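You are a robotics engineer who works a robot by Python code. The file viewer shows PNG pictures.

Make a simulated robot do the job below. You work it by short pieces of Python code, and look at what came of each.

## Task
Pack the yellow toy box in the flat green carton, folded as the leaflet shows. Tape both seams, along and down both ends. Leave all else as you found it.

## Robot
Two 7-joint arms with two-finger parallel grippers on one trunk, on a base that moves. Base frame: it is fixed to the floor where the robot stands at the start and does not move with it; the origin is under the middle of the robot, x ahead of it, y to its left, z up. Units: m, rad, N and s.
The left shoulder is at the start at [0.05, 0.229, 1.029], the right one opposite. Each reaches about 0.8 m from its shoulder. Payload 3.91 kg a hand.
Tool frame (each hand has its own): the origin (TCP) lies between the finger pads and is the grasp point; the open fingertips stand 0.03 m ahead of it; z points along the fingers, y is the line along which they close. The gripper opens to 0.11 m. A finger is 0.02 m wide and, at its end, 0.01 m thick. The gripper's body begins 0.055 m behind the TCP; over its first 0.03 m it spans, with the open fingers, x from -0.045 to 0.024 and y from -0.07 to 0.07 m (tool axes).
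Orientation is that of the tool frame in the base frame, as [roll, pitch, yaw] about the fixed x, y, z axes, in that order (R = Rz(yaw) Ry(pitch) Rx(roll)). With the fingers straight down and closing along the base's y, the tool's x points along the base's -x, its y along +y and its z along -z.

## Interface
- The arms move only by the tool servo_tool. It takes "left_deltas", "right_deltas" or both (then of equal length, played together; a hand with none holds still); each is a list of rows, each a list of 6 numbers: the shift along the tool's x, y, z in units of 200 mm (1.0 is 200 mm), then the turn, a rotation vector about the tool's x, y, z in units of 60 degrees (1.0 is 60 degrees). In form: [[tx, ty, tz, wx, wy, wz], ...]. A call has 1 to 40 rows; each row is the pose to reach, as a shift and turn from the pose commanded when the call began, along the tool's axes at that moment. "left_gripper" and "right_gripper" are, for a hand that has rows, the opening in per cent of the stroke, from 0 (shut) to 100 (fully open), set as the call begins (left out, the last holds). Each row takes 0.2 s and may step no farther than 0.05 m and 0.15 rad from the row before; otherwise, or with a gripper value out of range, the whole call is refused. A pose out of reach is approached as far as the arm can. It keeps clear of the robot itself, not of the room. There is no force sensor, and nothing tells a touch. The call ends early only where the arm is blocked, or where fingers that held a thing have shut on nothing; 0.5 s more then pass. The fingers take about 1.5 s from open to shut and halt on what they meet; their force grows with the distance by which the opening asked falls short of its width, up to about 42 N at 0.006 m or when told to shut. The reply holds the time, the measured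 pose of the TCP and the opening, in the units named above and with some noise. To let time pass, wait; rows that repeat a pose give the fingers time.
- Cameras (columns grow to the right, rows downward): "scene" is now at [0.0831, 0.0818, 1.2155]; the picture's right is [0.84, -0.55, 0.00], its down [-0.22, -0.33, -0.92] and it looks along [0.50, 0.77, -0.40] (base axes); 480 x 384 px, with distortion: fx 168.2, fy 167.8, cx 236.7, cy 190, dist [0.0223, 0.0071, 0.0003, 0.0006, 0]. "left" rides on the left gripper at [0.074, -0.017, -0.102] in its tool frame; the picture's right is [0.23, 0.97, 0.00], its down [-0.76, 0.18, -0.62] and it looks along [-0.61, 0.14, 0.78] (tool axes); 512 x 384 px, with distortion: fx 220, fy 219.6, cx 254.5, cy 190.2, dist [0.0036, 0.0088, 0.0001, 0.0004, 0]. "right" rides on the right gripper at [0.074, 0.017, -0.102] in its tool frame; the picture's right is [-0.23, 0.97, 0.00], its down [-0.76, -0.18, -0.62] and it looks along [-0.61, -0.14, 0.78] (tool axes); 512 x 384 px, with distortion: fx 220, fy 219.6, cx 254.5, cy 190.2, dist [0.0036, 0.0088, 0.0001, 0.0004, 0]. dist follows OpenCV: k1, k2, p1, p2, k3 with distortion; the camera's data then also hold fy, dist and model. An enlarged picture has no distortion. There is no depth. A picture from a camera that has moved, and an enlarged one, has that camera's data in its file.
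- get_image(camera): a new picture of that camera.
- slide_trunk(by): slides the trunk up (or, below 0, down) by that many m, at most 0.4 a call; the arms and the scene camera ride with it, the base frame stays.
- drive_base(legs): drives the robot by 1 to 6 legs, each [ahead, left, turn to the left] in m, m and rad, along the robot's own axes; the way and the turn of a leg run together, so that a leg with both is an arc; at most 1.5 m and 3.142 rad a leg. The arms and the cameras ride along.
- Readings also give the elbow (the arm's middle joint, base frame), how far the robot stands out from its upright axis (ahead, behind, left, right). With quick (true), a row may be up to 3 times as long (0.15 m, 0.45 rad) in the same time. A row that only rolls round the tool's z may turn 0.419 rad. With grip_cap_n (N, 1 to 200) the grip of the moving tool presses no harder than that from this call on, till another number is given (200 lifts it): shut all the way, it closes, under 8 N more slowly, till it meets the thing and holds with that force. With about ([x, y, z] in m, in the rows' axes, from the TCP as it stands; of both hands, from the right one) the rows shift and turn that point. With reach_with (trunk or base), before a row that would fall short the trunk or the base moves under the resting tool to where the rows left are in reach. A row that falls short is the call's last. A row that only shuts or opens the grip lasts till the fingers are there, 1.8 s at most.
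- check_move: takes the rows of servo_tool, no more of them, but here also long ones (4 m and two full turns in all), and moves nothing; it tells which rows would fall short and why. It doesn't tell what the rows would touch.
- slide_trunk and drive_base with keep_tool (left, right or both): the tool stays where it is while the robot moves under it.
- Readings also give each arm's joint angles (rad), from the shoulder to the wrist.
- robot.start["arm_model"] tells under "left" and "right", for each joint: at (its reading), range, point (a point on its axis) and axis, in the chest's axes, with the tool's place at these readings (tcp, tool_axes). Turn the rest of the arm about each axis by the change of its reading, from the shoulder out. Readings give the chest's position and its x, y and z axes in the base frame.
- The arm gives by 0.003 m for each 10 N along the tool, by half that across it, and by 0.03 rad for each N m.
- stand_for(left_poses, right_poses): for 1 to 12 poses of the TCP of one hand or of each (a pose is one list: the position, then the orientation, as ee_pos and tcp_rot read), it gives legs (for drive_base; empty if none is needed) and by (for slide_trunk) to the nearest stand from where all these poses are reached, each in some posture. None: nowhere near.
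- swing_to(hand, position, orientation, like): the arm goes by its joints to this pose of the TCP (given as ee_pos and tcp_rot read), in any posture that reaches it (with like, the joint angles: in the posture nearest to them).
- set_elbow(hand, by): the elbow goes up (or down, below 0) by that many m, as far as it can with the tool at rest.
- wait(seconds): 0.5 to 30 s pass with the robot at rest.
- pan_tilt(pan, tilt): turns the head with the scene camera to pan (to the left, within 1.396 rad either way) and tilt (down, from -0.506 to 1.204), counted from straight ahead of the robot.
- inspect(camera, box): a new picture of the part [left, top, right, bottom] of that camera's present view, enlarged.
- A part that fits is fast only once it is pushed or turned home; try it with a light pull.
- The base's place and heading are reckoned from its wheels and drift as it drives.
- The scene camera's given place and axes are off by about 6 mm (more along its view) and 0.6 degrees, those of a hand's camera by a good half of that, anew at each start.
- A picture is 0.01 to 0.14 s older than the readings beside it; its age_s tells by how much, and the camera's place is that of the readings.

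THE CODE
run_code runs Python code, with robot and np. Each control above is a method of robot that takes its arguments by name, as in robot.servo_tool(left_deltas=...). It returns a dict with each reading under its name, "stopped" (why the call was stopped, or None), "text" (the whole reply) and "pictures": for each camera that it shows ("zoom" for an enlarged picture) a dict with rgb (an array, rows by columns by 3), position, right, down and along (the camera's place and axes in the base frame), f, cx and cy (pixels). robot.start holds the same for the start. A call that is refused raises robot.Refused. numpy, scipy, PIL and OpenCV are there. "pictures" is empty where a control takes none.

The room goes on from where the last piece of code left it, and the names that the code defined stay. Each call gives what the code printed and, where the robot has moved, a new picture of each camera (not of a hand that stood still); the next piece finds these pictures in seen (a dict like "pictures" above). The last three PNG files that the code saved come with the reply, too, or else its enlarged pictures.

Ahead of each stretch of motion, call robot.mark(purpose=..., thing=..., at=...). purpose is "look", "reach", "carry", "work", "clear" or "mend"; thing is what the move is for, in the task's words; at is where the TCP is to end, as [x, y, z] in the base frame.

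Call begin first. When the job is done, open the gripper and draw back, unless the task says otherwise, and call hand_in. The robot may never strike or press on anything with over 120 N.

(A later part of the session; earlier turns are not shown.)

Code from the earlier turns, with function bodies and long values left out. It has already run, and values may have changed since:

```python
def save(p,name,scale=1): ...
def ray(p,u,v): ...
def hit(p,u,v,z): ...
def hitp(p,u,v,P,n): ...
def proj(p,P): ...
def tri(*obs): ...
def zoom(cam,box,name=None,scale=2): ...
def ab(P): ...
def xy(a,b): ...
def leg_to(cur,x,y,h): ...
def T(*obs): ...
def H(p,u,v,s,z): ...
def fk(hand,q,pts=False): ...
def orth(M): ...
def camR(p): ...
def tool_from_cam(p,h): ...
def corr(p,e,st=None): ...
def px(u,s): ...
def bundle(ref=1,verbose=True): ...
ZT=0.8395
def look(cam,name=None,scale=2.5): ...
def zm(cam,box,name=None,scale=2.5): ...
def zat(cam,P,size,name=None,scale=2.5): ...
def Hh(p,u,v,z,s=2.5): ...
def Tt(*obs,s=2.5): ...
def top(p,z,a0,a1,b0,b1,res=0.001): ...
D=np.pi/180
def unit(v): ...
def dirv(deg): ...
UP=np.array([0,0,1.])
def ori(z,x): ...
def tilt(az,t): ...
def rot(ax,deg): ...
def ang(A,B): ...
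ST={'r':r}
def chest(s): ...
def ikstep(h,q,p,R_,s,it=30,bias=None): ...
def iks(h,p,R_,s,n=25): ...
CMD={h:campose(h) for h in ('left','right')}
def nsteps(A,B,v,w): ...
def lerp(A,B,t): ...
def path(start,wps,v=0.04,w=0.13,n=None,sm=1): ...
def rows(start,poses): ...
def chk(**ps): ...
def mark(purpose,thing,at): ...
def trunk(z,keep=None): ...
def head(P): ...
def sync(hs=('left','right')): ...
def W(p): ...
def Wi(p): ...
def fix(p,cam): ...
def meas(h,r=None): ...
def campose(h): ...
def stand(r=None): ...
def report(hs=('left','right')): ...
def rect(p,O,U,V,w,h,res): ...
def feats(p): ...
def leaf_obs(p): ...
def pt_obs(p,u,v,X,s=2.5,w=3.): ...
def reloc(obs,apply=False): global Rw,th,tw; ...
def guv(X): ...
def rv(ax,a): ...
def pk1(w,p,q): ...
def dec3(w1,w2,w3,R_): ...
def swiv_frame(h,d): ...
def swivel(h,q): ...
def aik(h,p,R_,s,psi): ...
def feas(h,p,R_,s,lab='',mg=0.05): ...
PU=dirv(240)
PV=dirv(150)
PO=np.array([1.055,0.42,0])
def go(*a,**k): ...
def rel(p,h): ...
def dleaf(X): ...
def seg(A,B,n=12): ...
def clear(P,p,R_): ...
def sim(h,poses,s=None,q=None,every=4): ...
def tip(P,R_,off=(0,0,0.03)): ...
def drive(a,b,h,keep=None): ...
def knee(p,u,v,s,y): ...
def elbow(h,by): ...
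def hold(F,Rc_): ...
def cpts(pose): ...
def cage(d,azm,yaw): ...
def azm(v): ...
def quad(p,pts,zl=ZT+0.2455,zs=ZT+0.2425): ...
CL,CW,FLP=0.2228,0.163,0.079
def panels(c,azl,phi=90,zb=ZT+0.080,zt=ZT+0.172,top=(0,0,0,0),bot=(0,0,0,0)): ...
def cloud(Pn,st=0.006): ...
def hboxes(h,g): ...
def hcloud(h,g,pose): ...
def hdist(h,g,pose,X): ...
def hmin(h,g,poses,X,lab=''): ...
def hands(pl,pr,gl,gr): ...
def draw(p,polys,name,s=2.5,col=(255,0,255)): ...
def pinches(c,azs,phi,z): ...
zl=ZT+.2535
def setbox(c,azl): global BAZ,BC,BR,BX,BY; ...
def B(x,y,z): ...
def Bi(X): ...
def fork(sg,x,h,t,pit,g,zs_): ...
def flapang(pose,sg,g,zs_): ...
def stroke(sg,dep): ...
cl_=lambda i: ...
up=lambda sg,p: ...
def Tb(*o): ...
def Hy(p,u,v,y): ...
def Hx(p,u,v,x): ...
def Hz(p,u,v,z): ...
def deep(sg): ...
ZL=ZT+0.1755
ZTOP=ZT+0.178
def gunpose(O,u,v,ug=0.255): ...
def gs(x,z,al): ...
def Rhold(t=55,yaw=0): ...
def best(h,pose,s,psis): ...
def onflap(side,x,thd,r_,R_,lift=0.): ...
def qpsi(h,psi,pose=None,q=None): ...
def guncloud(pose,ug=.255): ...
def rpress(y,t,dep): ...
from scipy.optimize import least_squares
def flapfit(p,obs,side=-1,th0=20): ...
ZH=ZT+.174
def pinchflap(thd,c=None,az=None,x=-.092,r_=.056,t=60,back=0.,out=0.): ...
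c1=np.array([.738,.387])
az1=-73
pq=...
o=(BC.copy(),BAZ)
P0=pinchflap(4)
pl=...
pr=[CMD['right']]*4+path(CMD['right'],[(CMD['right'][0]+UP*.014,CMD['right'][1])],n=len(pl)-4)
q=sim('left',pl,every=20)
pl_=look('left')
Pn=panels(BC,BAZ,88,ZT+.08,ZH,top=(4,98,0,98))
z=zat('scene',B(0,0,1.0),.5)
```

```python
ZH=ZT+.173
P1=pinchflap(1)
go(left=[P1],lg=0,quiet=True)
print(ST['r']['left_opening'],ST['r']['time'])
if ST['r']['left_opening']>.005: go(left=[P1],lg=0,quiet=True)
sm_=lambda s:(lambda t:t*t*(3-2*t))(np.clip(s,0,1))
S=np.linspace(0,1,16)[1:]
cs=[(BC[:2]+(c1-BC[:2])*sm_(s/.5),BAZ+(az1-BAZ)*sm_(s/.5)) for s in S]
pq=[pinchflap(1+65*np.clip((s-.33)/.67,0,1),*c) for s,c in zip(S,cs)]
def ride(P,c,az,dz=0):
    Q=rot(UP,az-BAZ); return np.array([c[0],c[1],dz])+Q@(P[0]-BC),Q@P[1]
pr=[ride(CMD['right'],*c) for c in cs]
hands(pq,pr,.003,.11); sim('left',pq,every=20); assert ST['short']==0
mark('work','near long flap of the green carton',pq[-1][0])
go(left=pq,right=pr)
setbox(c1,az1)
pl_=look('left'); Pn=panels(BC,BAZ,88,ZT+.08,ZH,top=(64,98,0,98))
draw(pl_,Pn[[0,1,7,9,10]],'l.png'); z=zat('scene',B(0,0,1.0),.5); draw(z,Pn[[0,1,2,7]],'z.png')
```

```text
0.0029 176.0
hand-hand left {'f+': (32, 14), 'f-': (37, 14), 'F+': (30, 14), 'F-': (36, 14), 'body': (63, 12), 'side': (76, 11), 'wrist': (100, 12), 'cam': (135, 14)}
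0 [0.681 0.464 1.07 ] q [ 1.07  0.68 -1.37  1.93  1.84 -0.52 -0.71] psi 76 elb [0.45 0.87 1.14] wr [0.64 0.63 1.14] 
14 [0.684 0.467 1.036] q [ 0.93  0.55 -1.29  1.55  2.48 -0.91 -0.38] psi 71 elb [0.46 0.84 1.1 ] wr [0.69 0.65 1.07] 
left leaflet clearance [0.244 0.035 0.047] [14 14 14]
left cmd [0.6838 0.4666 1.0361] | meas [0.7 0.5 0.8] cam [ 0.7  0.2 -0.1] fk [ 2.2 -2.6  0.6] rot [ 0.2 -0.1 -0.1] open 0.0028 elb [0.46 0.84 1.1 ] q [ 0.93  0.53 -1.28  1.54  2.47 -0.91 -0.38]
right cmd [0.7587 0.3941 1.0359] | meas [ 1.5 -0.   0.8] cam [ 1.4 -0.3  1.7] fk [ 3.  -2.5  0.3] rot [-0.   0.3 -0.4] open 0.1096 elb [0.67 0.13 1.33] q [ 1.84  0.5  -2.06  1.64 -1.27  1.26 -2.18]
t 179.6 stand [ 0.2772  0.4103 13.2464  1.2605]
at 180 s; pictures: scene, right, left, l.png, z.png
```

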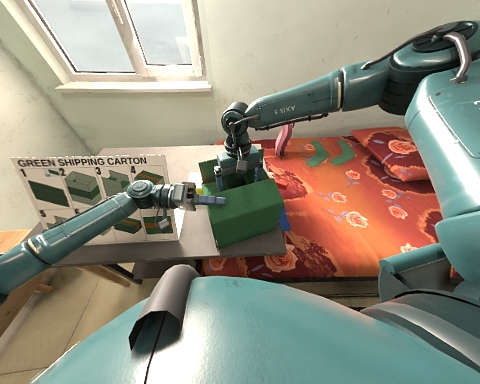

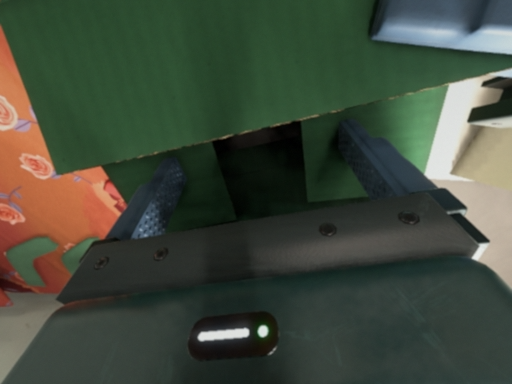

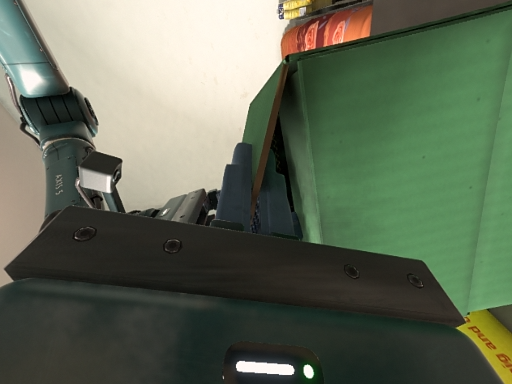

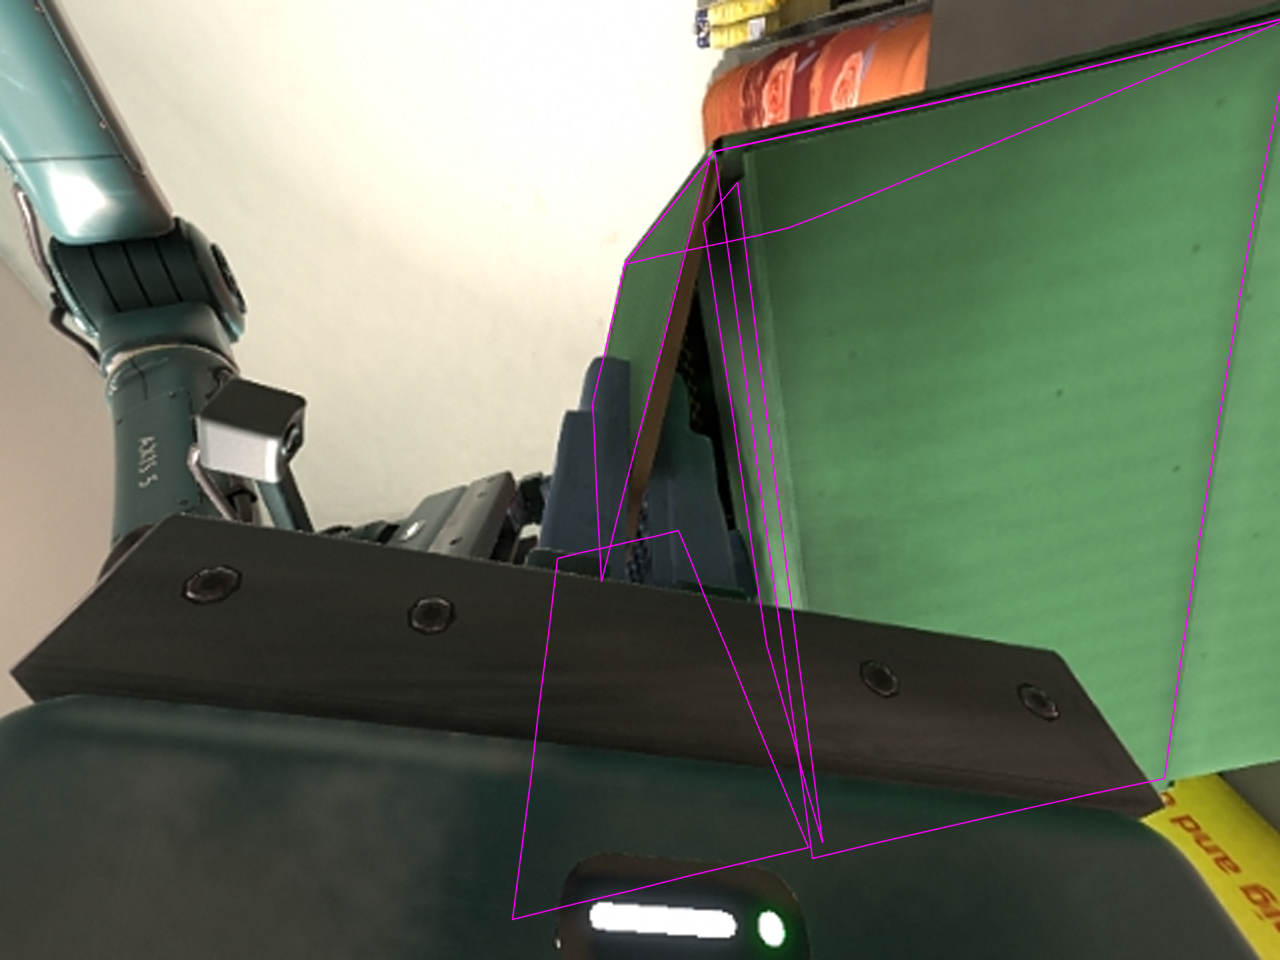

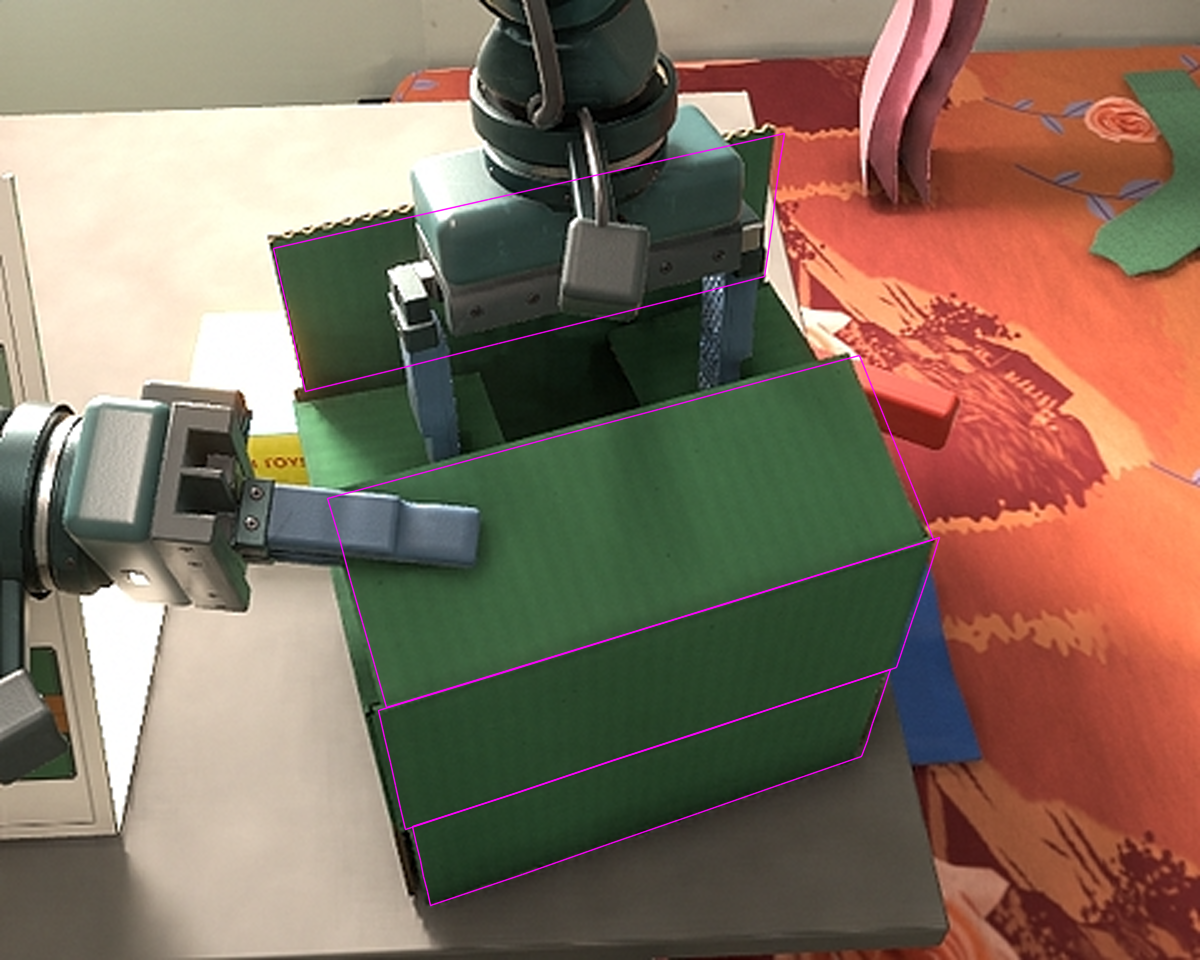

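```python
gR=.044; xr=-.03
def farfork(thd,r_=.064,lift=0.,g=gR,x=xr,yaw=0):
    d=-BY*np.sin(thd*D)+UP*np.cos(thd*D); n=BY*np.cos(thd*D)+UP*np.sin(thd*D)
    return tip(B(x,CW/2,ZH)+d*r_+n*(.0015+lift),rot(UP,yaw)@ori(-UP,-BX),(0,g/2,.03))
Ry=lambda a:rot(UP,a)@ori(-UP,-BX)
pr=path(CMD['right'],[tip(B(0,.024,ZH+.05),Ry(82)),tip(B(-.015,.035,ZH+.095),Ry(35)),farfork(0,.097,.009),farfork(0,.064,.007)],w=.14)
pf=[farfork(a) for a in (4,14,24,34,44,54,63)]
print(len(pr))
gg=lambda i:max(gR,.11-.0145*max(0,i-1))
Cc=cloud(panels(BC,BAZ,88.7,ZT+.08,ZH,top=(66,98,0,98))[[1,7]],.003)
print([round(min(hdist('right',gg(i),p,Cc).values())*1e3) for i,p in enumerate(pr)])
hmin('right',gR,pr+pf,hcloud('left',.003,CMD['left']),'hands')
sim('right',pr+pf,every=6); assert ST['short']==0
mark('reach','far long flap of the green carton',pr[-1][0])
go(right=pr,rg=gR,quiet=True)
mark('work','far long flap of the green carton',pf[-1][0])
go(right=pf)
pr_=look('right'); Pn=panels(BC,BAZ,88.7,ZT+.08,ZH,top=(66,90,63,90))
draw(pr_,Pn[[1,7]],'r.png'); z=zat('scene',B(0,0,1.0),.5); draw(z,Pn[[0,1,2,7]],'z.png')
```

```text
13
[15, 21, 25, 21, 18, 18, 19, 18, 17, 17, 18, 12, 9]
hands right {'f+': (52, 0), 'f-': (21, 19), 'F+': (60, 0), 'F-': (31, 19), 'body': (75, 0), 'side': (118, 19), 'wrist': (93, 19), 'cam': (52, 19)}
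0 [0.76  0.394 1.07 ] q [ 1.92  0.52 -2.04  1.69 -1.26  1.27 -2.06] psi 114 elb [0.67 0.13 1.35] wr [0.77 0.4  1.26] 
6 [0.767 0.41  1.132] q [ 2.07  0.46 -2.06  1.63 -1.13  1.32 -1.32] psi 118 elb [0.65 0.14 1.39] wr [0.77 0.41 1.32] 
12 [0.794 0.436 1.106] q [ 2.03  0.33 -2.15  1.47 -1.07  1.24 -0.71] psi 124 elb [0.66 0.18 1.38] wr [0.79 0.44 1.3 ] 
18 [0.737 0.418 1.081] q [ 2.08  0.4  -2.2   1.75 -1.14  1.12 -0.53] psi 125 elb [0.66 0.16 1.39] wr [0.74 0.42 1.27] 
19 [0.732 0.417 1.073] q [ 2.08  0.4  -2.21  1.78 -1.16  1.1  -0.51] psi 125 elb [0.66 0.16 1.39] wr [0.73 0.42 1.26] 
right leaflet clearance [0.474 0.213 0.128] [12 12 12]
right cmd [0.7322 0.4166 1.0729] | meas [0.5 0.5 3. ] cam [-0.5  0.4  4.2] fk [ 2.4 -1.4  3.9] rot [ 0.3 -0.3 -0.2] open 0.0443 elb [0.65 0.15 1.39] q [ 2.09  0.41 -2.21  1.78 -1.15  1.1  -0.52]
t 185.1 stand [ 0.2772  0.4103 13.2464  1.261 ]
at 185 s; pictures: scene, right, r.png, z.png
```

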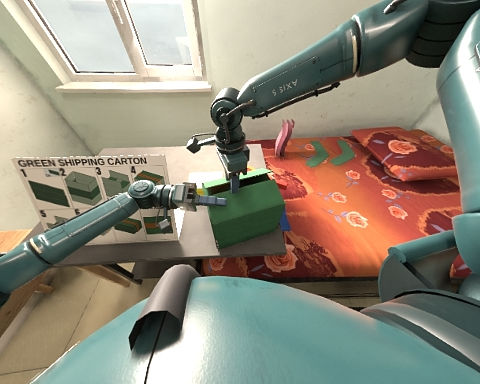

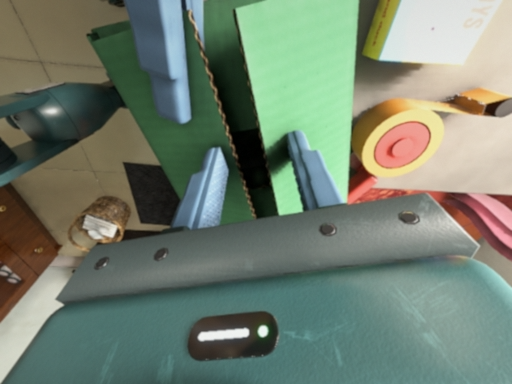

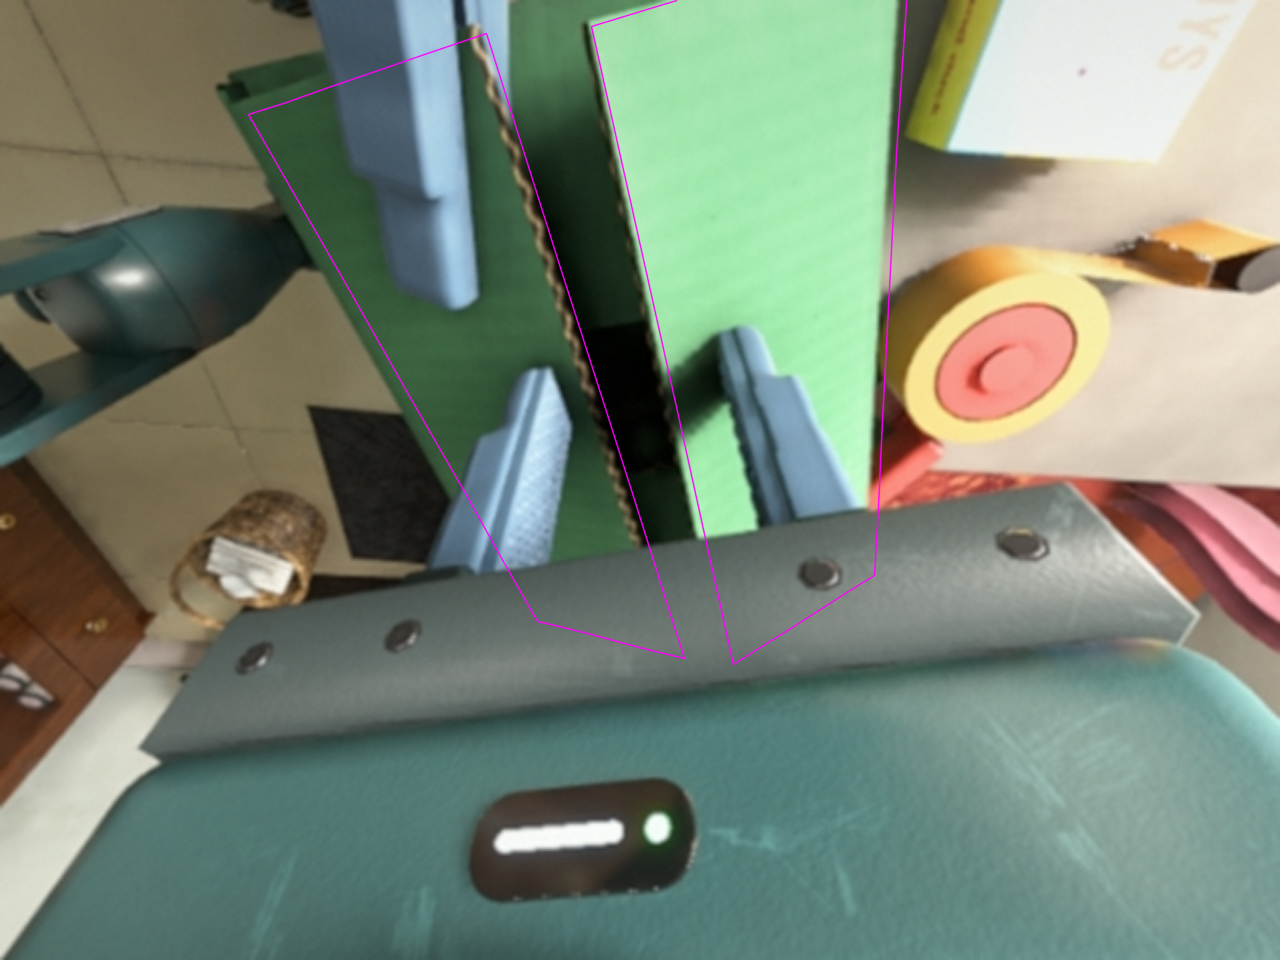

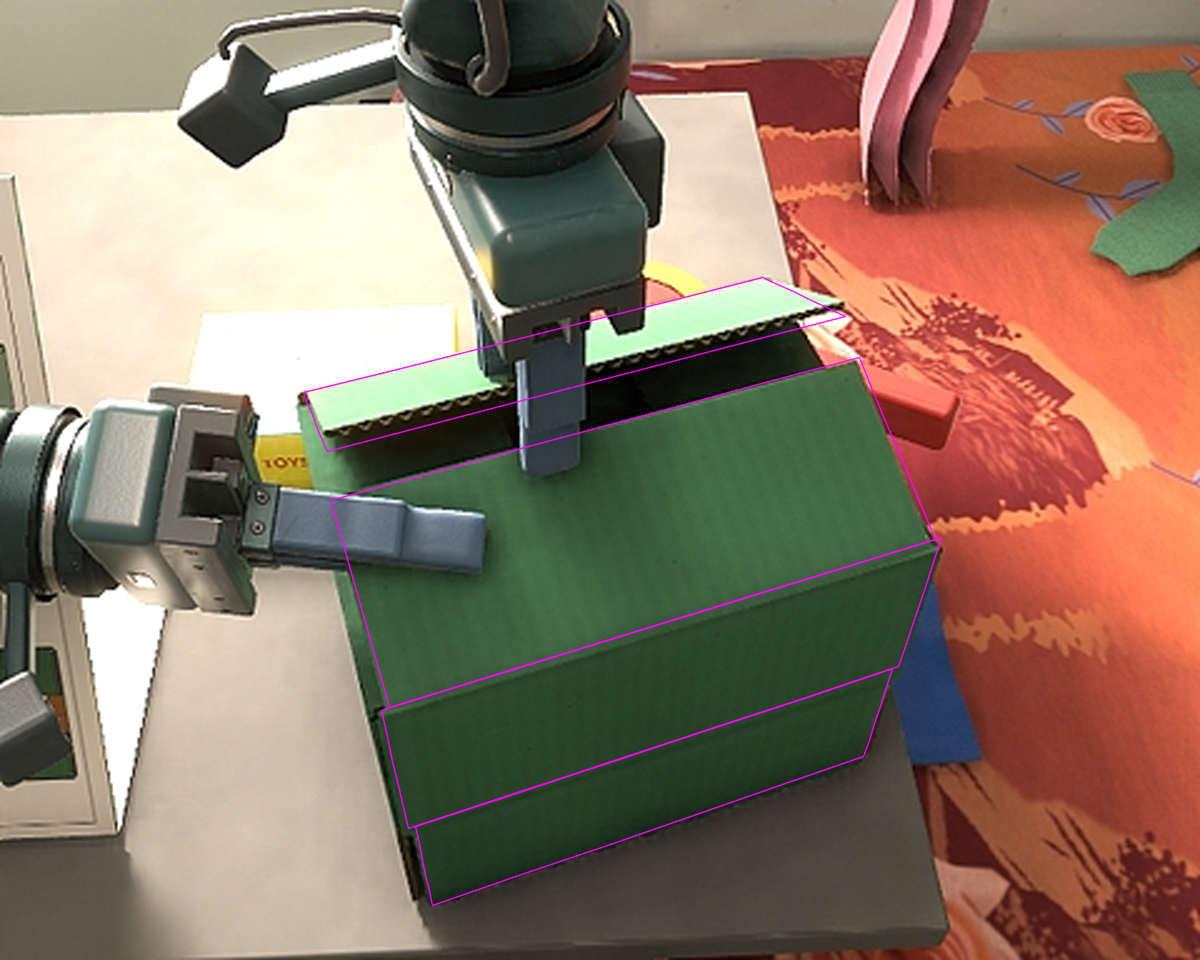

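```python
setbox(B(-.001,-.002,0),BAZ); ZTOP=ZT+.1755
def hold(x,y=0,dz=0,t=64,yaw=-25): return tip(B(x,y,ZTOP+dz),Rhold(t,yaw),(.01,0,.03))
L0=CMD['left']; nout=-L0[1][:,1]
L1=(L0[0]+nout*.003,L0[1]); L2=(L1[0]-BX*.062+nout*.001,L0[1])
xh=.062; gL=.06
pl1=[lerp(L1,L2,.45),L2]
pl2=path(L2,[tip(B(-.12,-.065,ZTOP+.05),lerp(L2,hold(0),.33)[1]),tip(B(-.04,-.08,ZTOP+.04),lerp(L2,hold(0),.75)[1]),hold(xh-.01,-.035,.02),hold(xh,0,.006)],w=.14)
Rflat=tip(B(xr,-.002,ZTOP-.002),Ry(0))
pr=[CMD['right']]*2+path(CMD['right'],[Rflat],n=5)
print(len(pl2))
def Cb(i):
    a=np.interp(i,[1,6],[65,90]); return cloud(panels(BC,BAZ,88.7,ZT+.08,ZH,top=(a,90,a,90)),.004)
hmin('left',.014,pl1[1:]+pl2[:2],lambda i:Cb(i+1)); hmin('left',gL,pl2[2:],lambda i:Cb(i+4)); hands(pl1+pl2,pr,gL,.044)
sim('left',pl1+pl2,every=3)
```

```text
13
 left {'f+': (11, 1), 'f-': (14, 0), 'F+': (36, 0), 'F-': (37, 0), 'body': (84, 0), 'side': (103, 0), 'wrist': (124, 0), 'cam': (143, 2)}
 left {'f+': (9, 10), 'f-': (9, 10), 'F+': (19, 10), 'F-': (19, 10), 'body': (32, 10), 'side': (83, 10), 'wrist': (46, 10), 'cam': (35, 10)}
hand-hand left {'f+': (0, 12), 'f-': (29, 7), 'F+': (4, 12), 'F-': (36, 11), 'body': (-7, 14), 'side': (13, 14), 'wrist': (11, 14), 'cam': (76, 14)}
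0 [0.674 0.493 1.039] q [ 0.91  0.62 -1.26  1.59  2.49 -0.95 -0.39] psi 72 elb [0.44 0.85 1.1 ] wr [0.68 0.68 1.07] 
3 [0.646 0.517 1.059] q [ 0.99  0.85 -1.33  1.93  2.29 -0.66 -0.22] psi 79 elb [0.4  0.9  1.14] wr [0.62 0.7  1.12] 
6 [0.628 0.489 1.076] q [ 1.3   0.86 -1.66  2.27  0.98 -0.39  1.08] psi 88 elb [0.43 0.91 1.2 ] wr [0.55 0.64 1.16] 
9 [0.627 0.433 1.072] q [ 1.08  0.51 -1.51  2.37  0.3  -1.12  1.47] psi 71 elb [0.48 0.83 1.13] wr [0.5  0.53 1.17] 
12 [0.673 0.358 1.061] q [ 1.09  0.03 -1.62  2.02  0.04 -1.56  1.49] psi 68 elb [0.54 0.7  1.12] wr [0.51 0.4  1.15] 
14 [0.732 0.331 1.043] q [ 1.1  -0.11 -1.64  1.71 -0.   -1.48  1.48] psi 70 elb [0.55 0.66 1.12] wr [0.56 0.35 1.13] 
left leaflet clearance [0.173 0.045 0.032] [14  0  1]
at 185 s; pictures: none, as the robot has not moved
```

```python
for g_,lean in ((.024,0),(.024,10),(.024,18)):
  Rf=tip(B(xr,-.0,ZTOP),rot(BY,-lean)@Ry(0)); C=hcloud('right',g_,Rf)
  for t,yw,x,g in ((64,-25,.065,.05),(70,-25,.065,.05),(70,-20,.065,.06),(64,-20,.065,.06),(70,-25,.075,.05),(64,-30,.075,.04),(70,-30,.075,.04)):
    d=hdist('left',g,hold(x,0,0,t,yw),C); k=min(d,key=d.get); L=(hcloud('left',g,hold(x,0,0,t,yw))-BC)@BR
    print(g_,lean,t,yw,x,g,k,round(d[k]*1e3),'lane x',L[L[:,1]>-.038][:,0].min().round(3),'carton',round(min(v for k,v in hdist('left',g,hold(x,0,0,t,yw),Cb(9)).items() if k[0] not in 'fF')*1e3))
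```

```text
0.024 0 64 -25 0.065 0.05 body 1 lane x -0.019 carton 26
0.024 0 70 -25 0.065 0.05 body 9 lane x -0.018 carton 17
0.024 0 70 -20 0.065 0.06 body 16 lane x 0.004 carton 17
0.024 0 64 -20 0.065 0.06 body 5 lane x -0.012 carton 26
0.024 0 70 -25 0.075 0.05 body 13 lane x -0.008 carton 17
0.024 0 64 -30 0.075 0.04 body -3 lane x -0.014 carton 26
0.024 0 70 -30 0.075 0.04 body 8 lane x -0.016 carton 17
0.024 10 64 -25 0.065 0.05 body 1 lane x -0.019 carton 26
0.024 10 70 -25 0.065 0.05 body 14 lane x -0.018 carton 17
0.024 10 70 -20 0.065 0.06 body 18 lane x 0.004 carton 17
0.024 10 64 -20 0.065 0.06 body 7 lane x -0.012 carton 26
0.024 10 70 -25 0.075 0.05 body 15 lane x -0.008 carton 17
0.024 10 64 -30 0.075 0.04 body 1 lane x -0.014 carton 26
0.024 10 70 -30 0.075 0.04 body 10 lane x -0.016 carton 17
0.024 18 64 -25 0.065 0.05 body 4 lane x -0.019 carton 26
0.024 18 70 -25 0.065 0.05 body 16 lane x -0.018 carton 17
0.024 18 70 -20 0.065 0.06 body 21 lane x 0.004 carton 17
0.024 18 64 -20 0.065 0.06 body 12 lane x -0.012 carton 26
0.024 18 70 -25 0.075 0.05 body 19 lane x -0.008 carton 17
0.024 18 64 -30 0.075 0.04 body 3 lane x -0.014 carton 26
0.024 18 70 -30 0.075 0.04 body 12 lane x -0.016 carton 17
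at 185 s; pictures: none, as the robot has not moved
```

```python
hold.__defaults__=(0,0,70,-20); xh=.064; gL=.06
Rm=lambda s,t:lerp(L2,hold(0,t=t),s)[1]
pl2=path(L2,[tip(B(-.12,-.06,ZTOP+.045),Rm(.33,45)),tip(B(-.05,-.08,ZTOP+.035),Rm(.75,55)),hold(xh-.005,-.06,.025),hold(xh,0,.007)],w=.14)
Rflat=tip(B(xr,0,ZTOP),Ry(0)); prr=path(CMD['right'],[Rflat],n=4)
hmin('left',.014,pl2[:4],lambda i:Cb(i+2)); hmin('left',gL,pl2[4:],Cb(9)); hands(pl2[:4],prr,.014,.044); hands(pl2[4:],prr[-1:],gL,.026)
sim('left',pl1+pl2,every=4); assert ST['short']==0
mark('clear','near long flap of the green carton',L2[0])
go(left=[L1],lg=.014,quiet=True)
mark('work','long flaps of the green carton',Rflat[0])
go(left=pl1+pl2[:4],right=[CMD['right']]*2+prr,quiet=True)
mark('reach','seam of the green carton',pl2[-1][0])
go(left=pl2[4:],right=[Rflat]*len(pl2[4:]),lg=gL,rg=.026)
pr_=look('right'); pl_=look('left'); Pn=panels(BC,BAZ,88.7,ZT+.08,ZTOP,top=(90,90,90,90))
draw(pr_,Pn[[1,7]],'r.png'); draw(pl_,Pn[[0,1,2]],'l.png'); z=zat('scene',B(0,0,1.0),.5); draw(z,Pn[[0,1,2,7]],'z.png')
```

```text
left {'f+': (11, 0), 'f-': (24, 0), 'F+': (36, 0), 'F-': (43, 0), 'body': (88, 0), 'side': (110, 0), 'wrist': (132, 0), 'cam': (140, 3)}
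 left {'f+': (10, 9), 'f-': (10, 9), 'F+': (18, 9), 'F-': (18, 9), 'body': (24, 9), 'side': (75, 9), 'wrist': (42, 9), 'cam': (36, 9)}
hand-hand left {'f+': (71, 3), 'f-': (53, 3), 'F+': (69, 3), 'F-': (66, 3), 'body': (60, 3), 'side': (59, 3), 'wrist': (82, 3), 'cam': (146, 3)}
hand-hand left {'f+': (16, 6), 'f-': (31, 1), 'F+': (23, 9), 'F-': (36, 2), 'body': (9, 9), 'side': (22, 9), 'wrist': (28, 9), 'cam': (97, 9)}
0 [0.674 0.493 1.039] q [ 0.91  0.62 -1.26  1.59  2.49 -0.95 -0.39] psi 72 elb [0.44 0.85 1.1 ] wr [0.68 0.68 1.07] 
4 [0.641 0.511 1.068] q [ 1.21  0.88 -1.52  2.06  2.01 -0.52  0.16] psi 86 elb [0.42 0.91 1.19] wr [0.6  0.68 1.15] 
8 [0.628 0.45  1.071] q [ 1.31  0.58 -1.63  2.35  0.56 -0.98  1.58] psi 83 elb [0.49 0.85 1.19] wr [0.52 0.55 1.19] 
12 [0.654 0.353 1.063] q [ 1.28 -0.06 -1.78  2.04  0.14 -1.68  1.77] psi 81 elb [0.57 0.68 1.17] wr [0.49 0.39 1.15] 
15 [0.73  0.327 1.042] q [ 1.27 -0.2  -1.85  1.65  0.04 -1.58  1.77] psi 86 elb [0.57 0.63 1.17] wr [0.55 0.34 1.11] 
left leaflet clearance [0.18  0.045 0.032] [13  0  1]
left cmd [0.7298 0.3275 1.0417] | meas [0.3 1.2 0.4] cam [0.4 1.9 0.8] fk [ 1.5 -1.5  1.5] rot [-0.   0.1  0.3] open 0.0597 elb [0.57 0.63 1.16] q [ 1.25 -0.21 -1.84  1.64  0.02 -1.58  1.75]
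right cmd [0.727  0.4161 1.045 ] | meas [ 0.4 -1.3  4.1] cam [-0.1 -0.7  3.9] fk [ 2.5 -2.8  5.2] rot [ 0.3 -0.3 -0.4] open 0.0259 elb [0.66 0.16 1.38] q [ 2.02  0.41 -2.22  1.8  -1.23  1.06 -0.47]
t 190.1 stand [ 0.2772  0.4103 13.2464  1.2635]
at 190 s; pictures: scene, right, left, r.png, l.png, z.png
```

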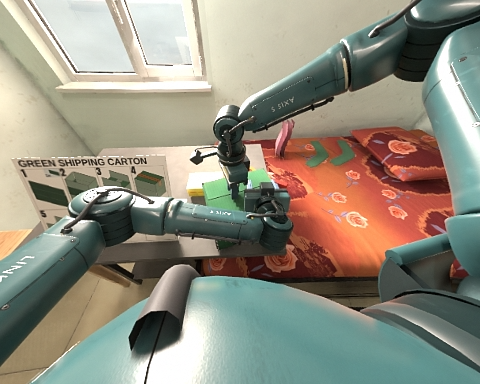

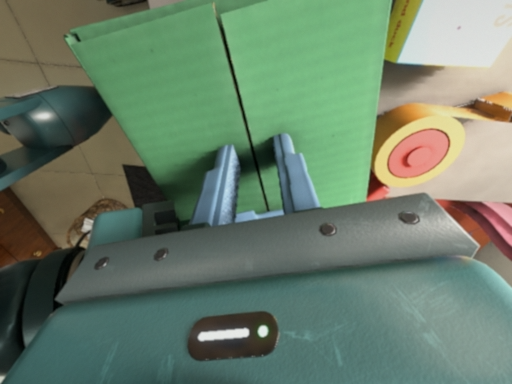

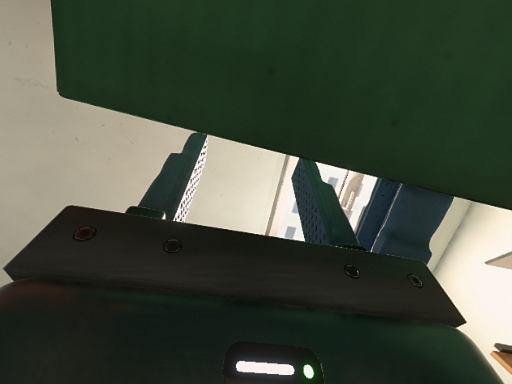

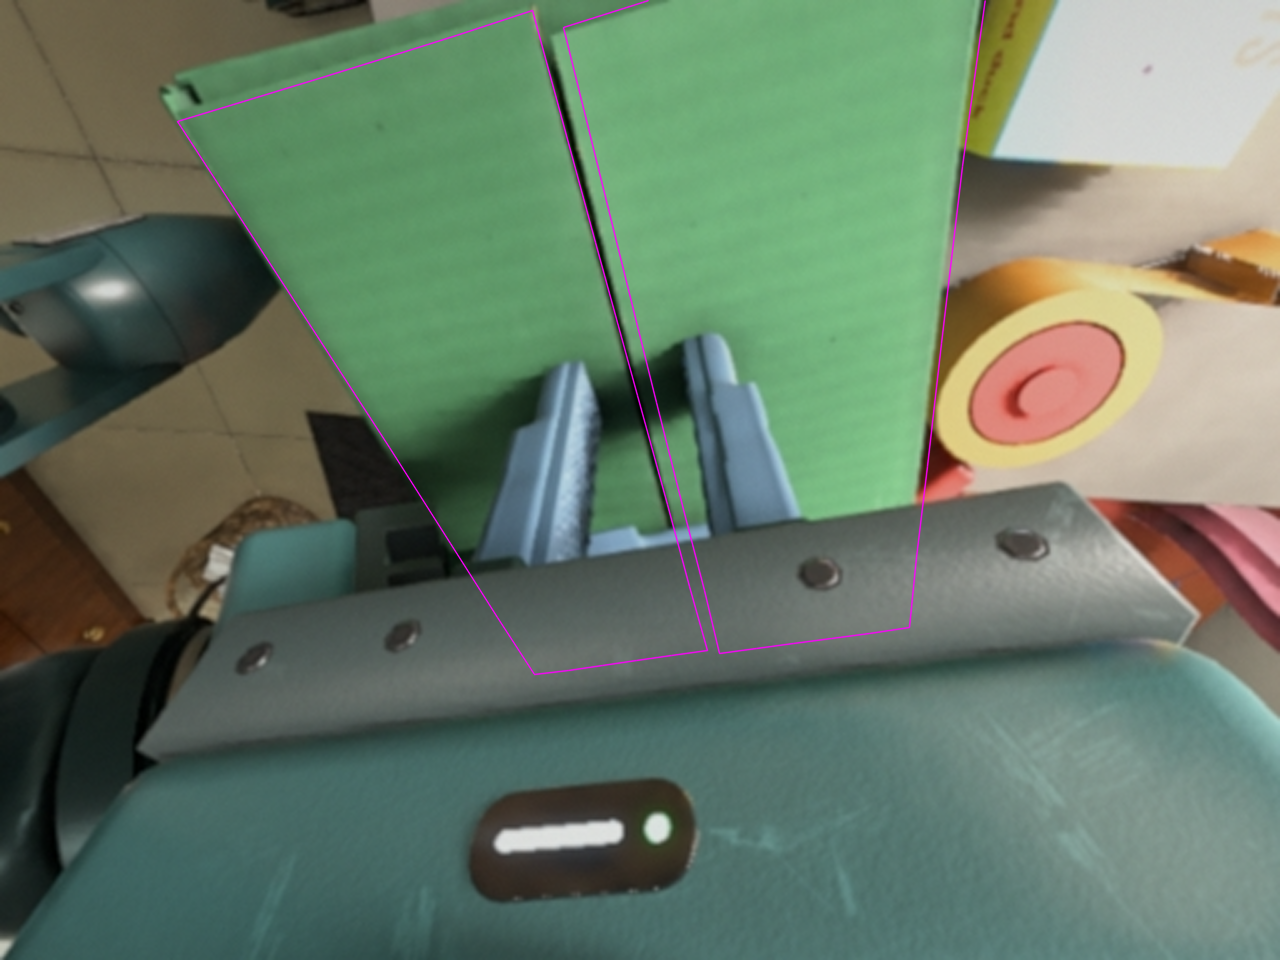

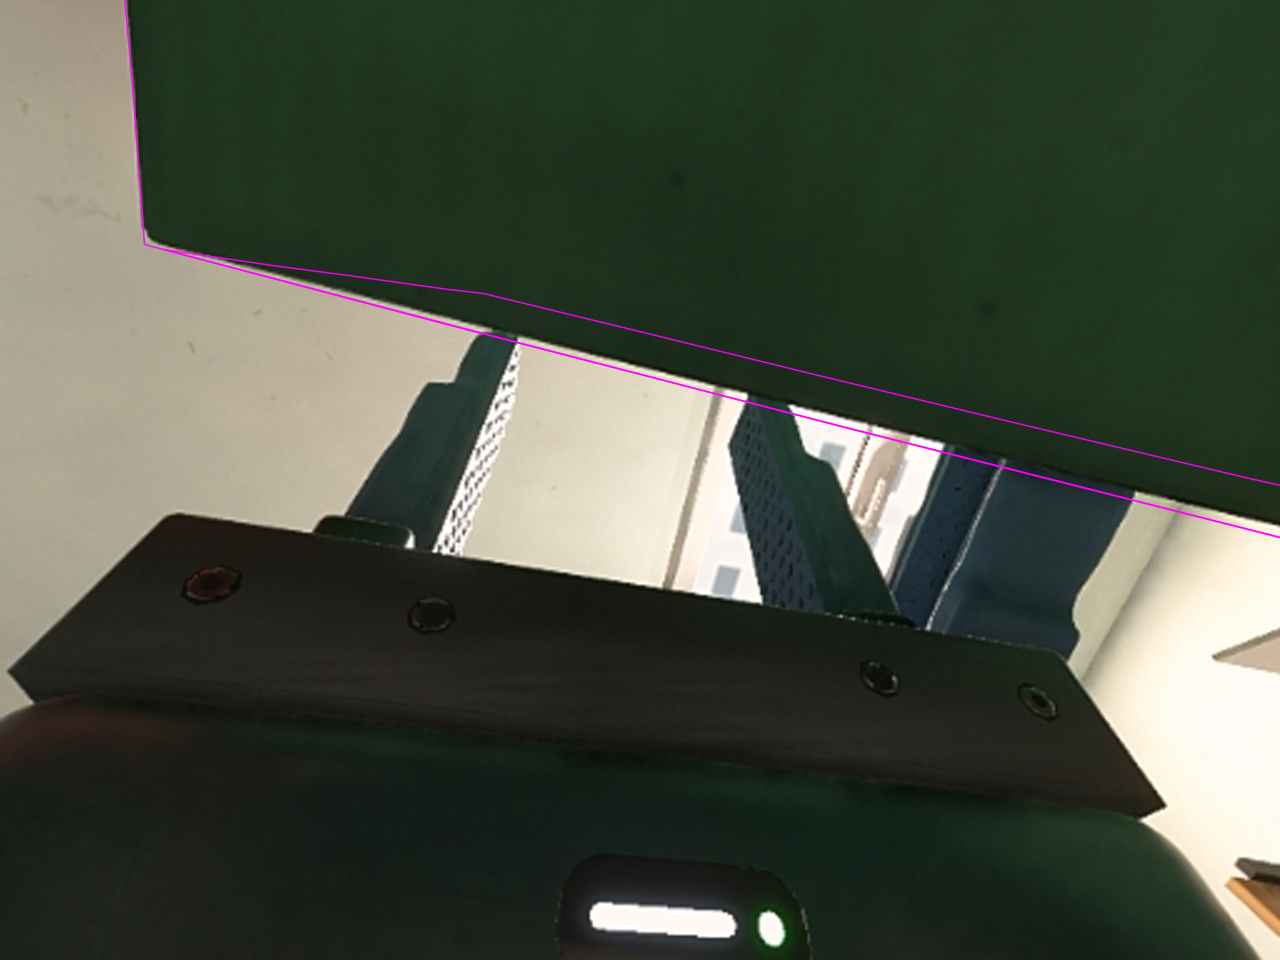

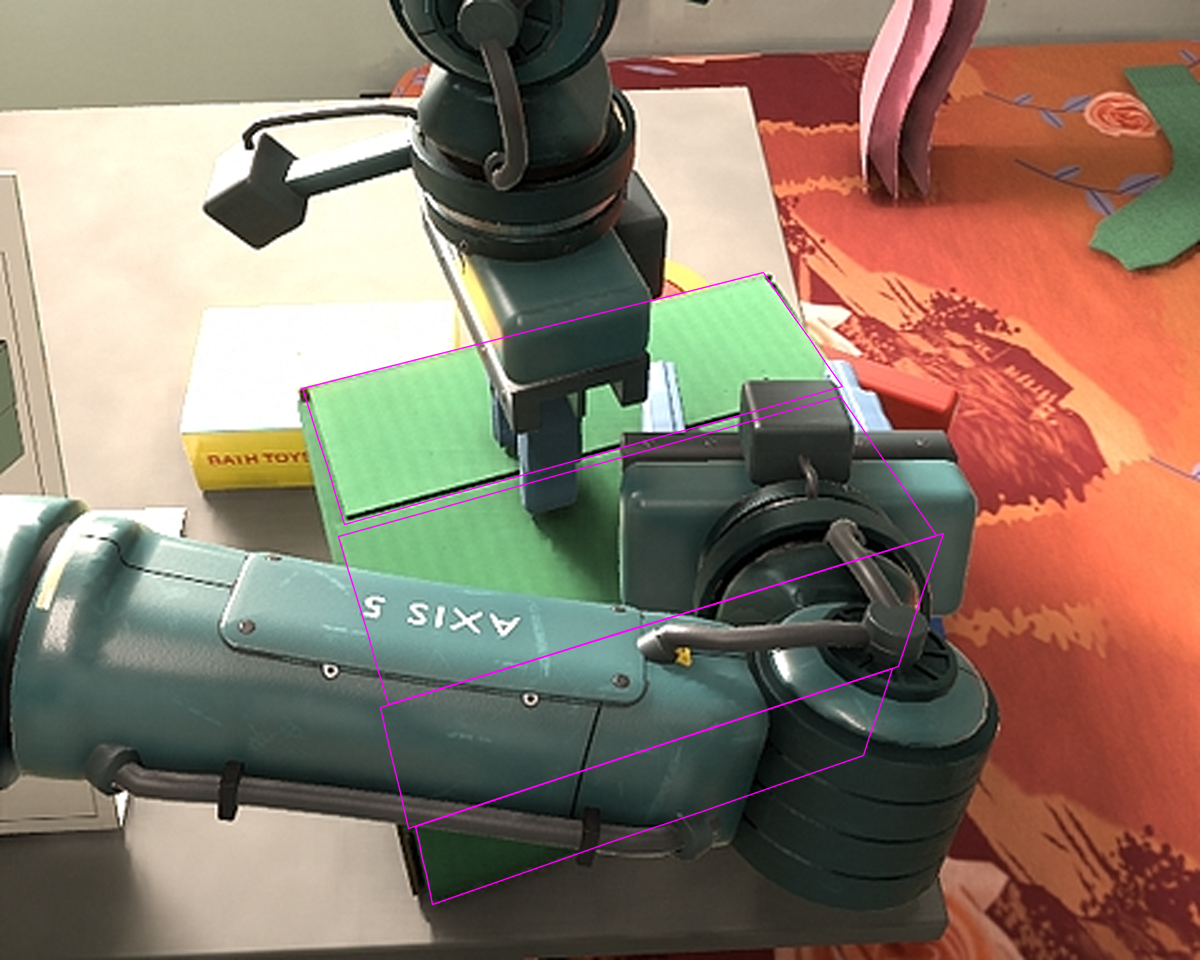

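```python
g1=zm('right',[372,60,512,165],'g1.png')
g2=zm('right',[432,75,512,135],'g2.png')
for ps in (60,50,40,30): q,zz=qpsi('left',ps); s=stand(); P=np.array(fk('left',q,True)[2])@rot(UP,s[2]).T+[s[0],s[1],s[3]]; print(ps,q.round(2),round(zz,3),P[3].round(3))
print(PO,PU,PV, Hh(pr_,1048,393,.897), PO+PU*.1047+PV*.06)
import os; print([f for f in os.listdir('.') if f.endswith('png')])
```

```text
60 [ 0.94 -0.15 -1.6   1.65 -0.26 -1.54  1.44] 1.084 [0.527 0.636 1.084]
50 [ 0.81 -0.16 -1.5   1.65 -0.37 -1.49  1.31] 1.056 [0.504 0.629 1.056]
40 [ 0.69 -0.17 -1.4   1.65 -0.48 -1.44  1.19] 1.032 [0.479 0.619 1.032]
30 [ 0.56 -0.2  -1.3   1.65 -0.57 -1.38  1.08] 1.012 [0.452 0.604 1.012]
[1.055 0.42  0.   ] [-0.5   -0.866  0.   ] [-0.866  0.5    0.   ] [0.9503 0.3547 0.897 ] [0.9507 0.3593 0.    ]
['r.png', 'a.png', 'c.png', 's.png', 'z1.png', 'l.png', 'z.png', 'g2.png', 'z2.png', 'g1.png', 'b.png']
at 190 s; pictures: g1.png, g2.png
```

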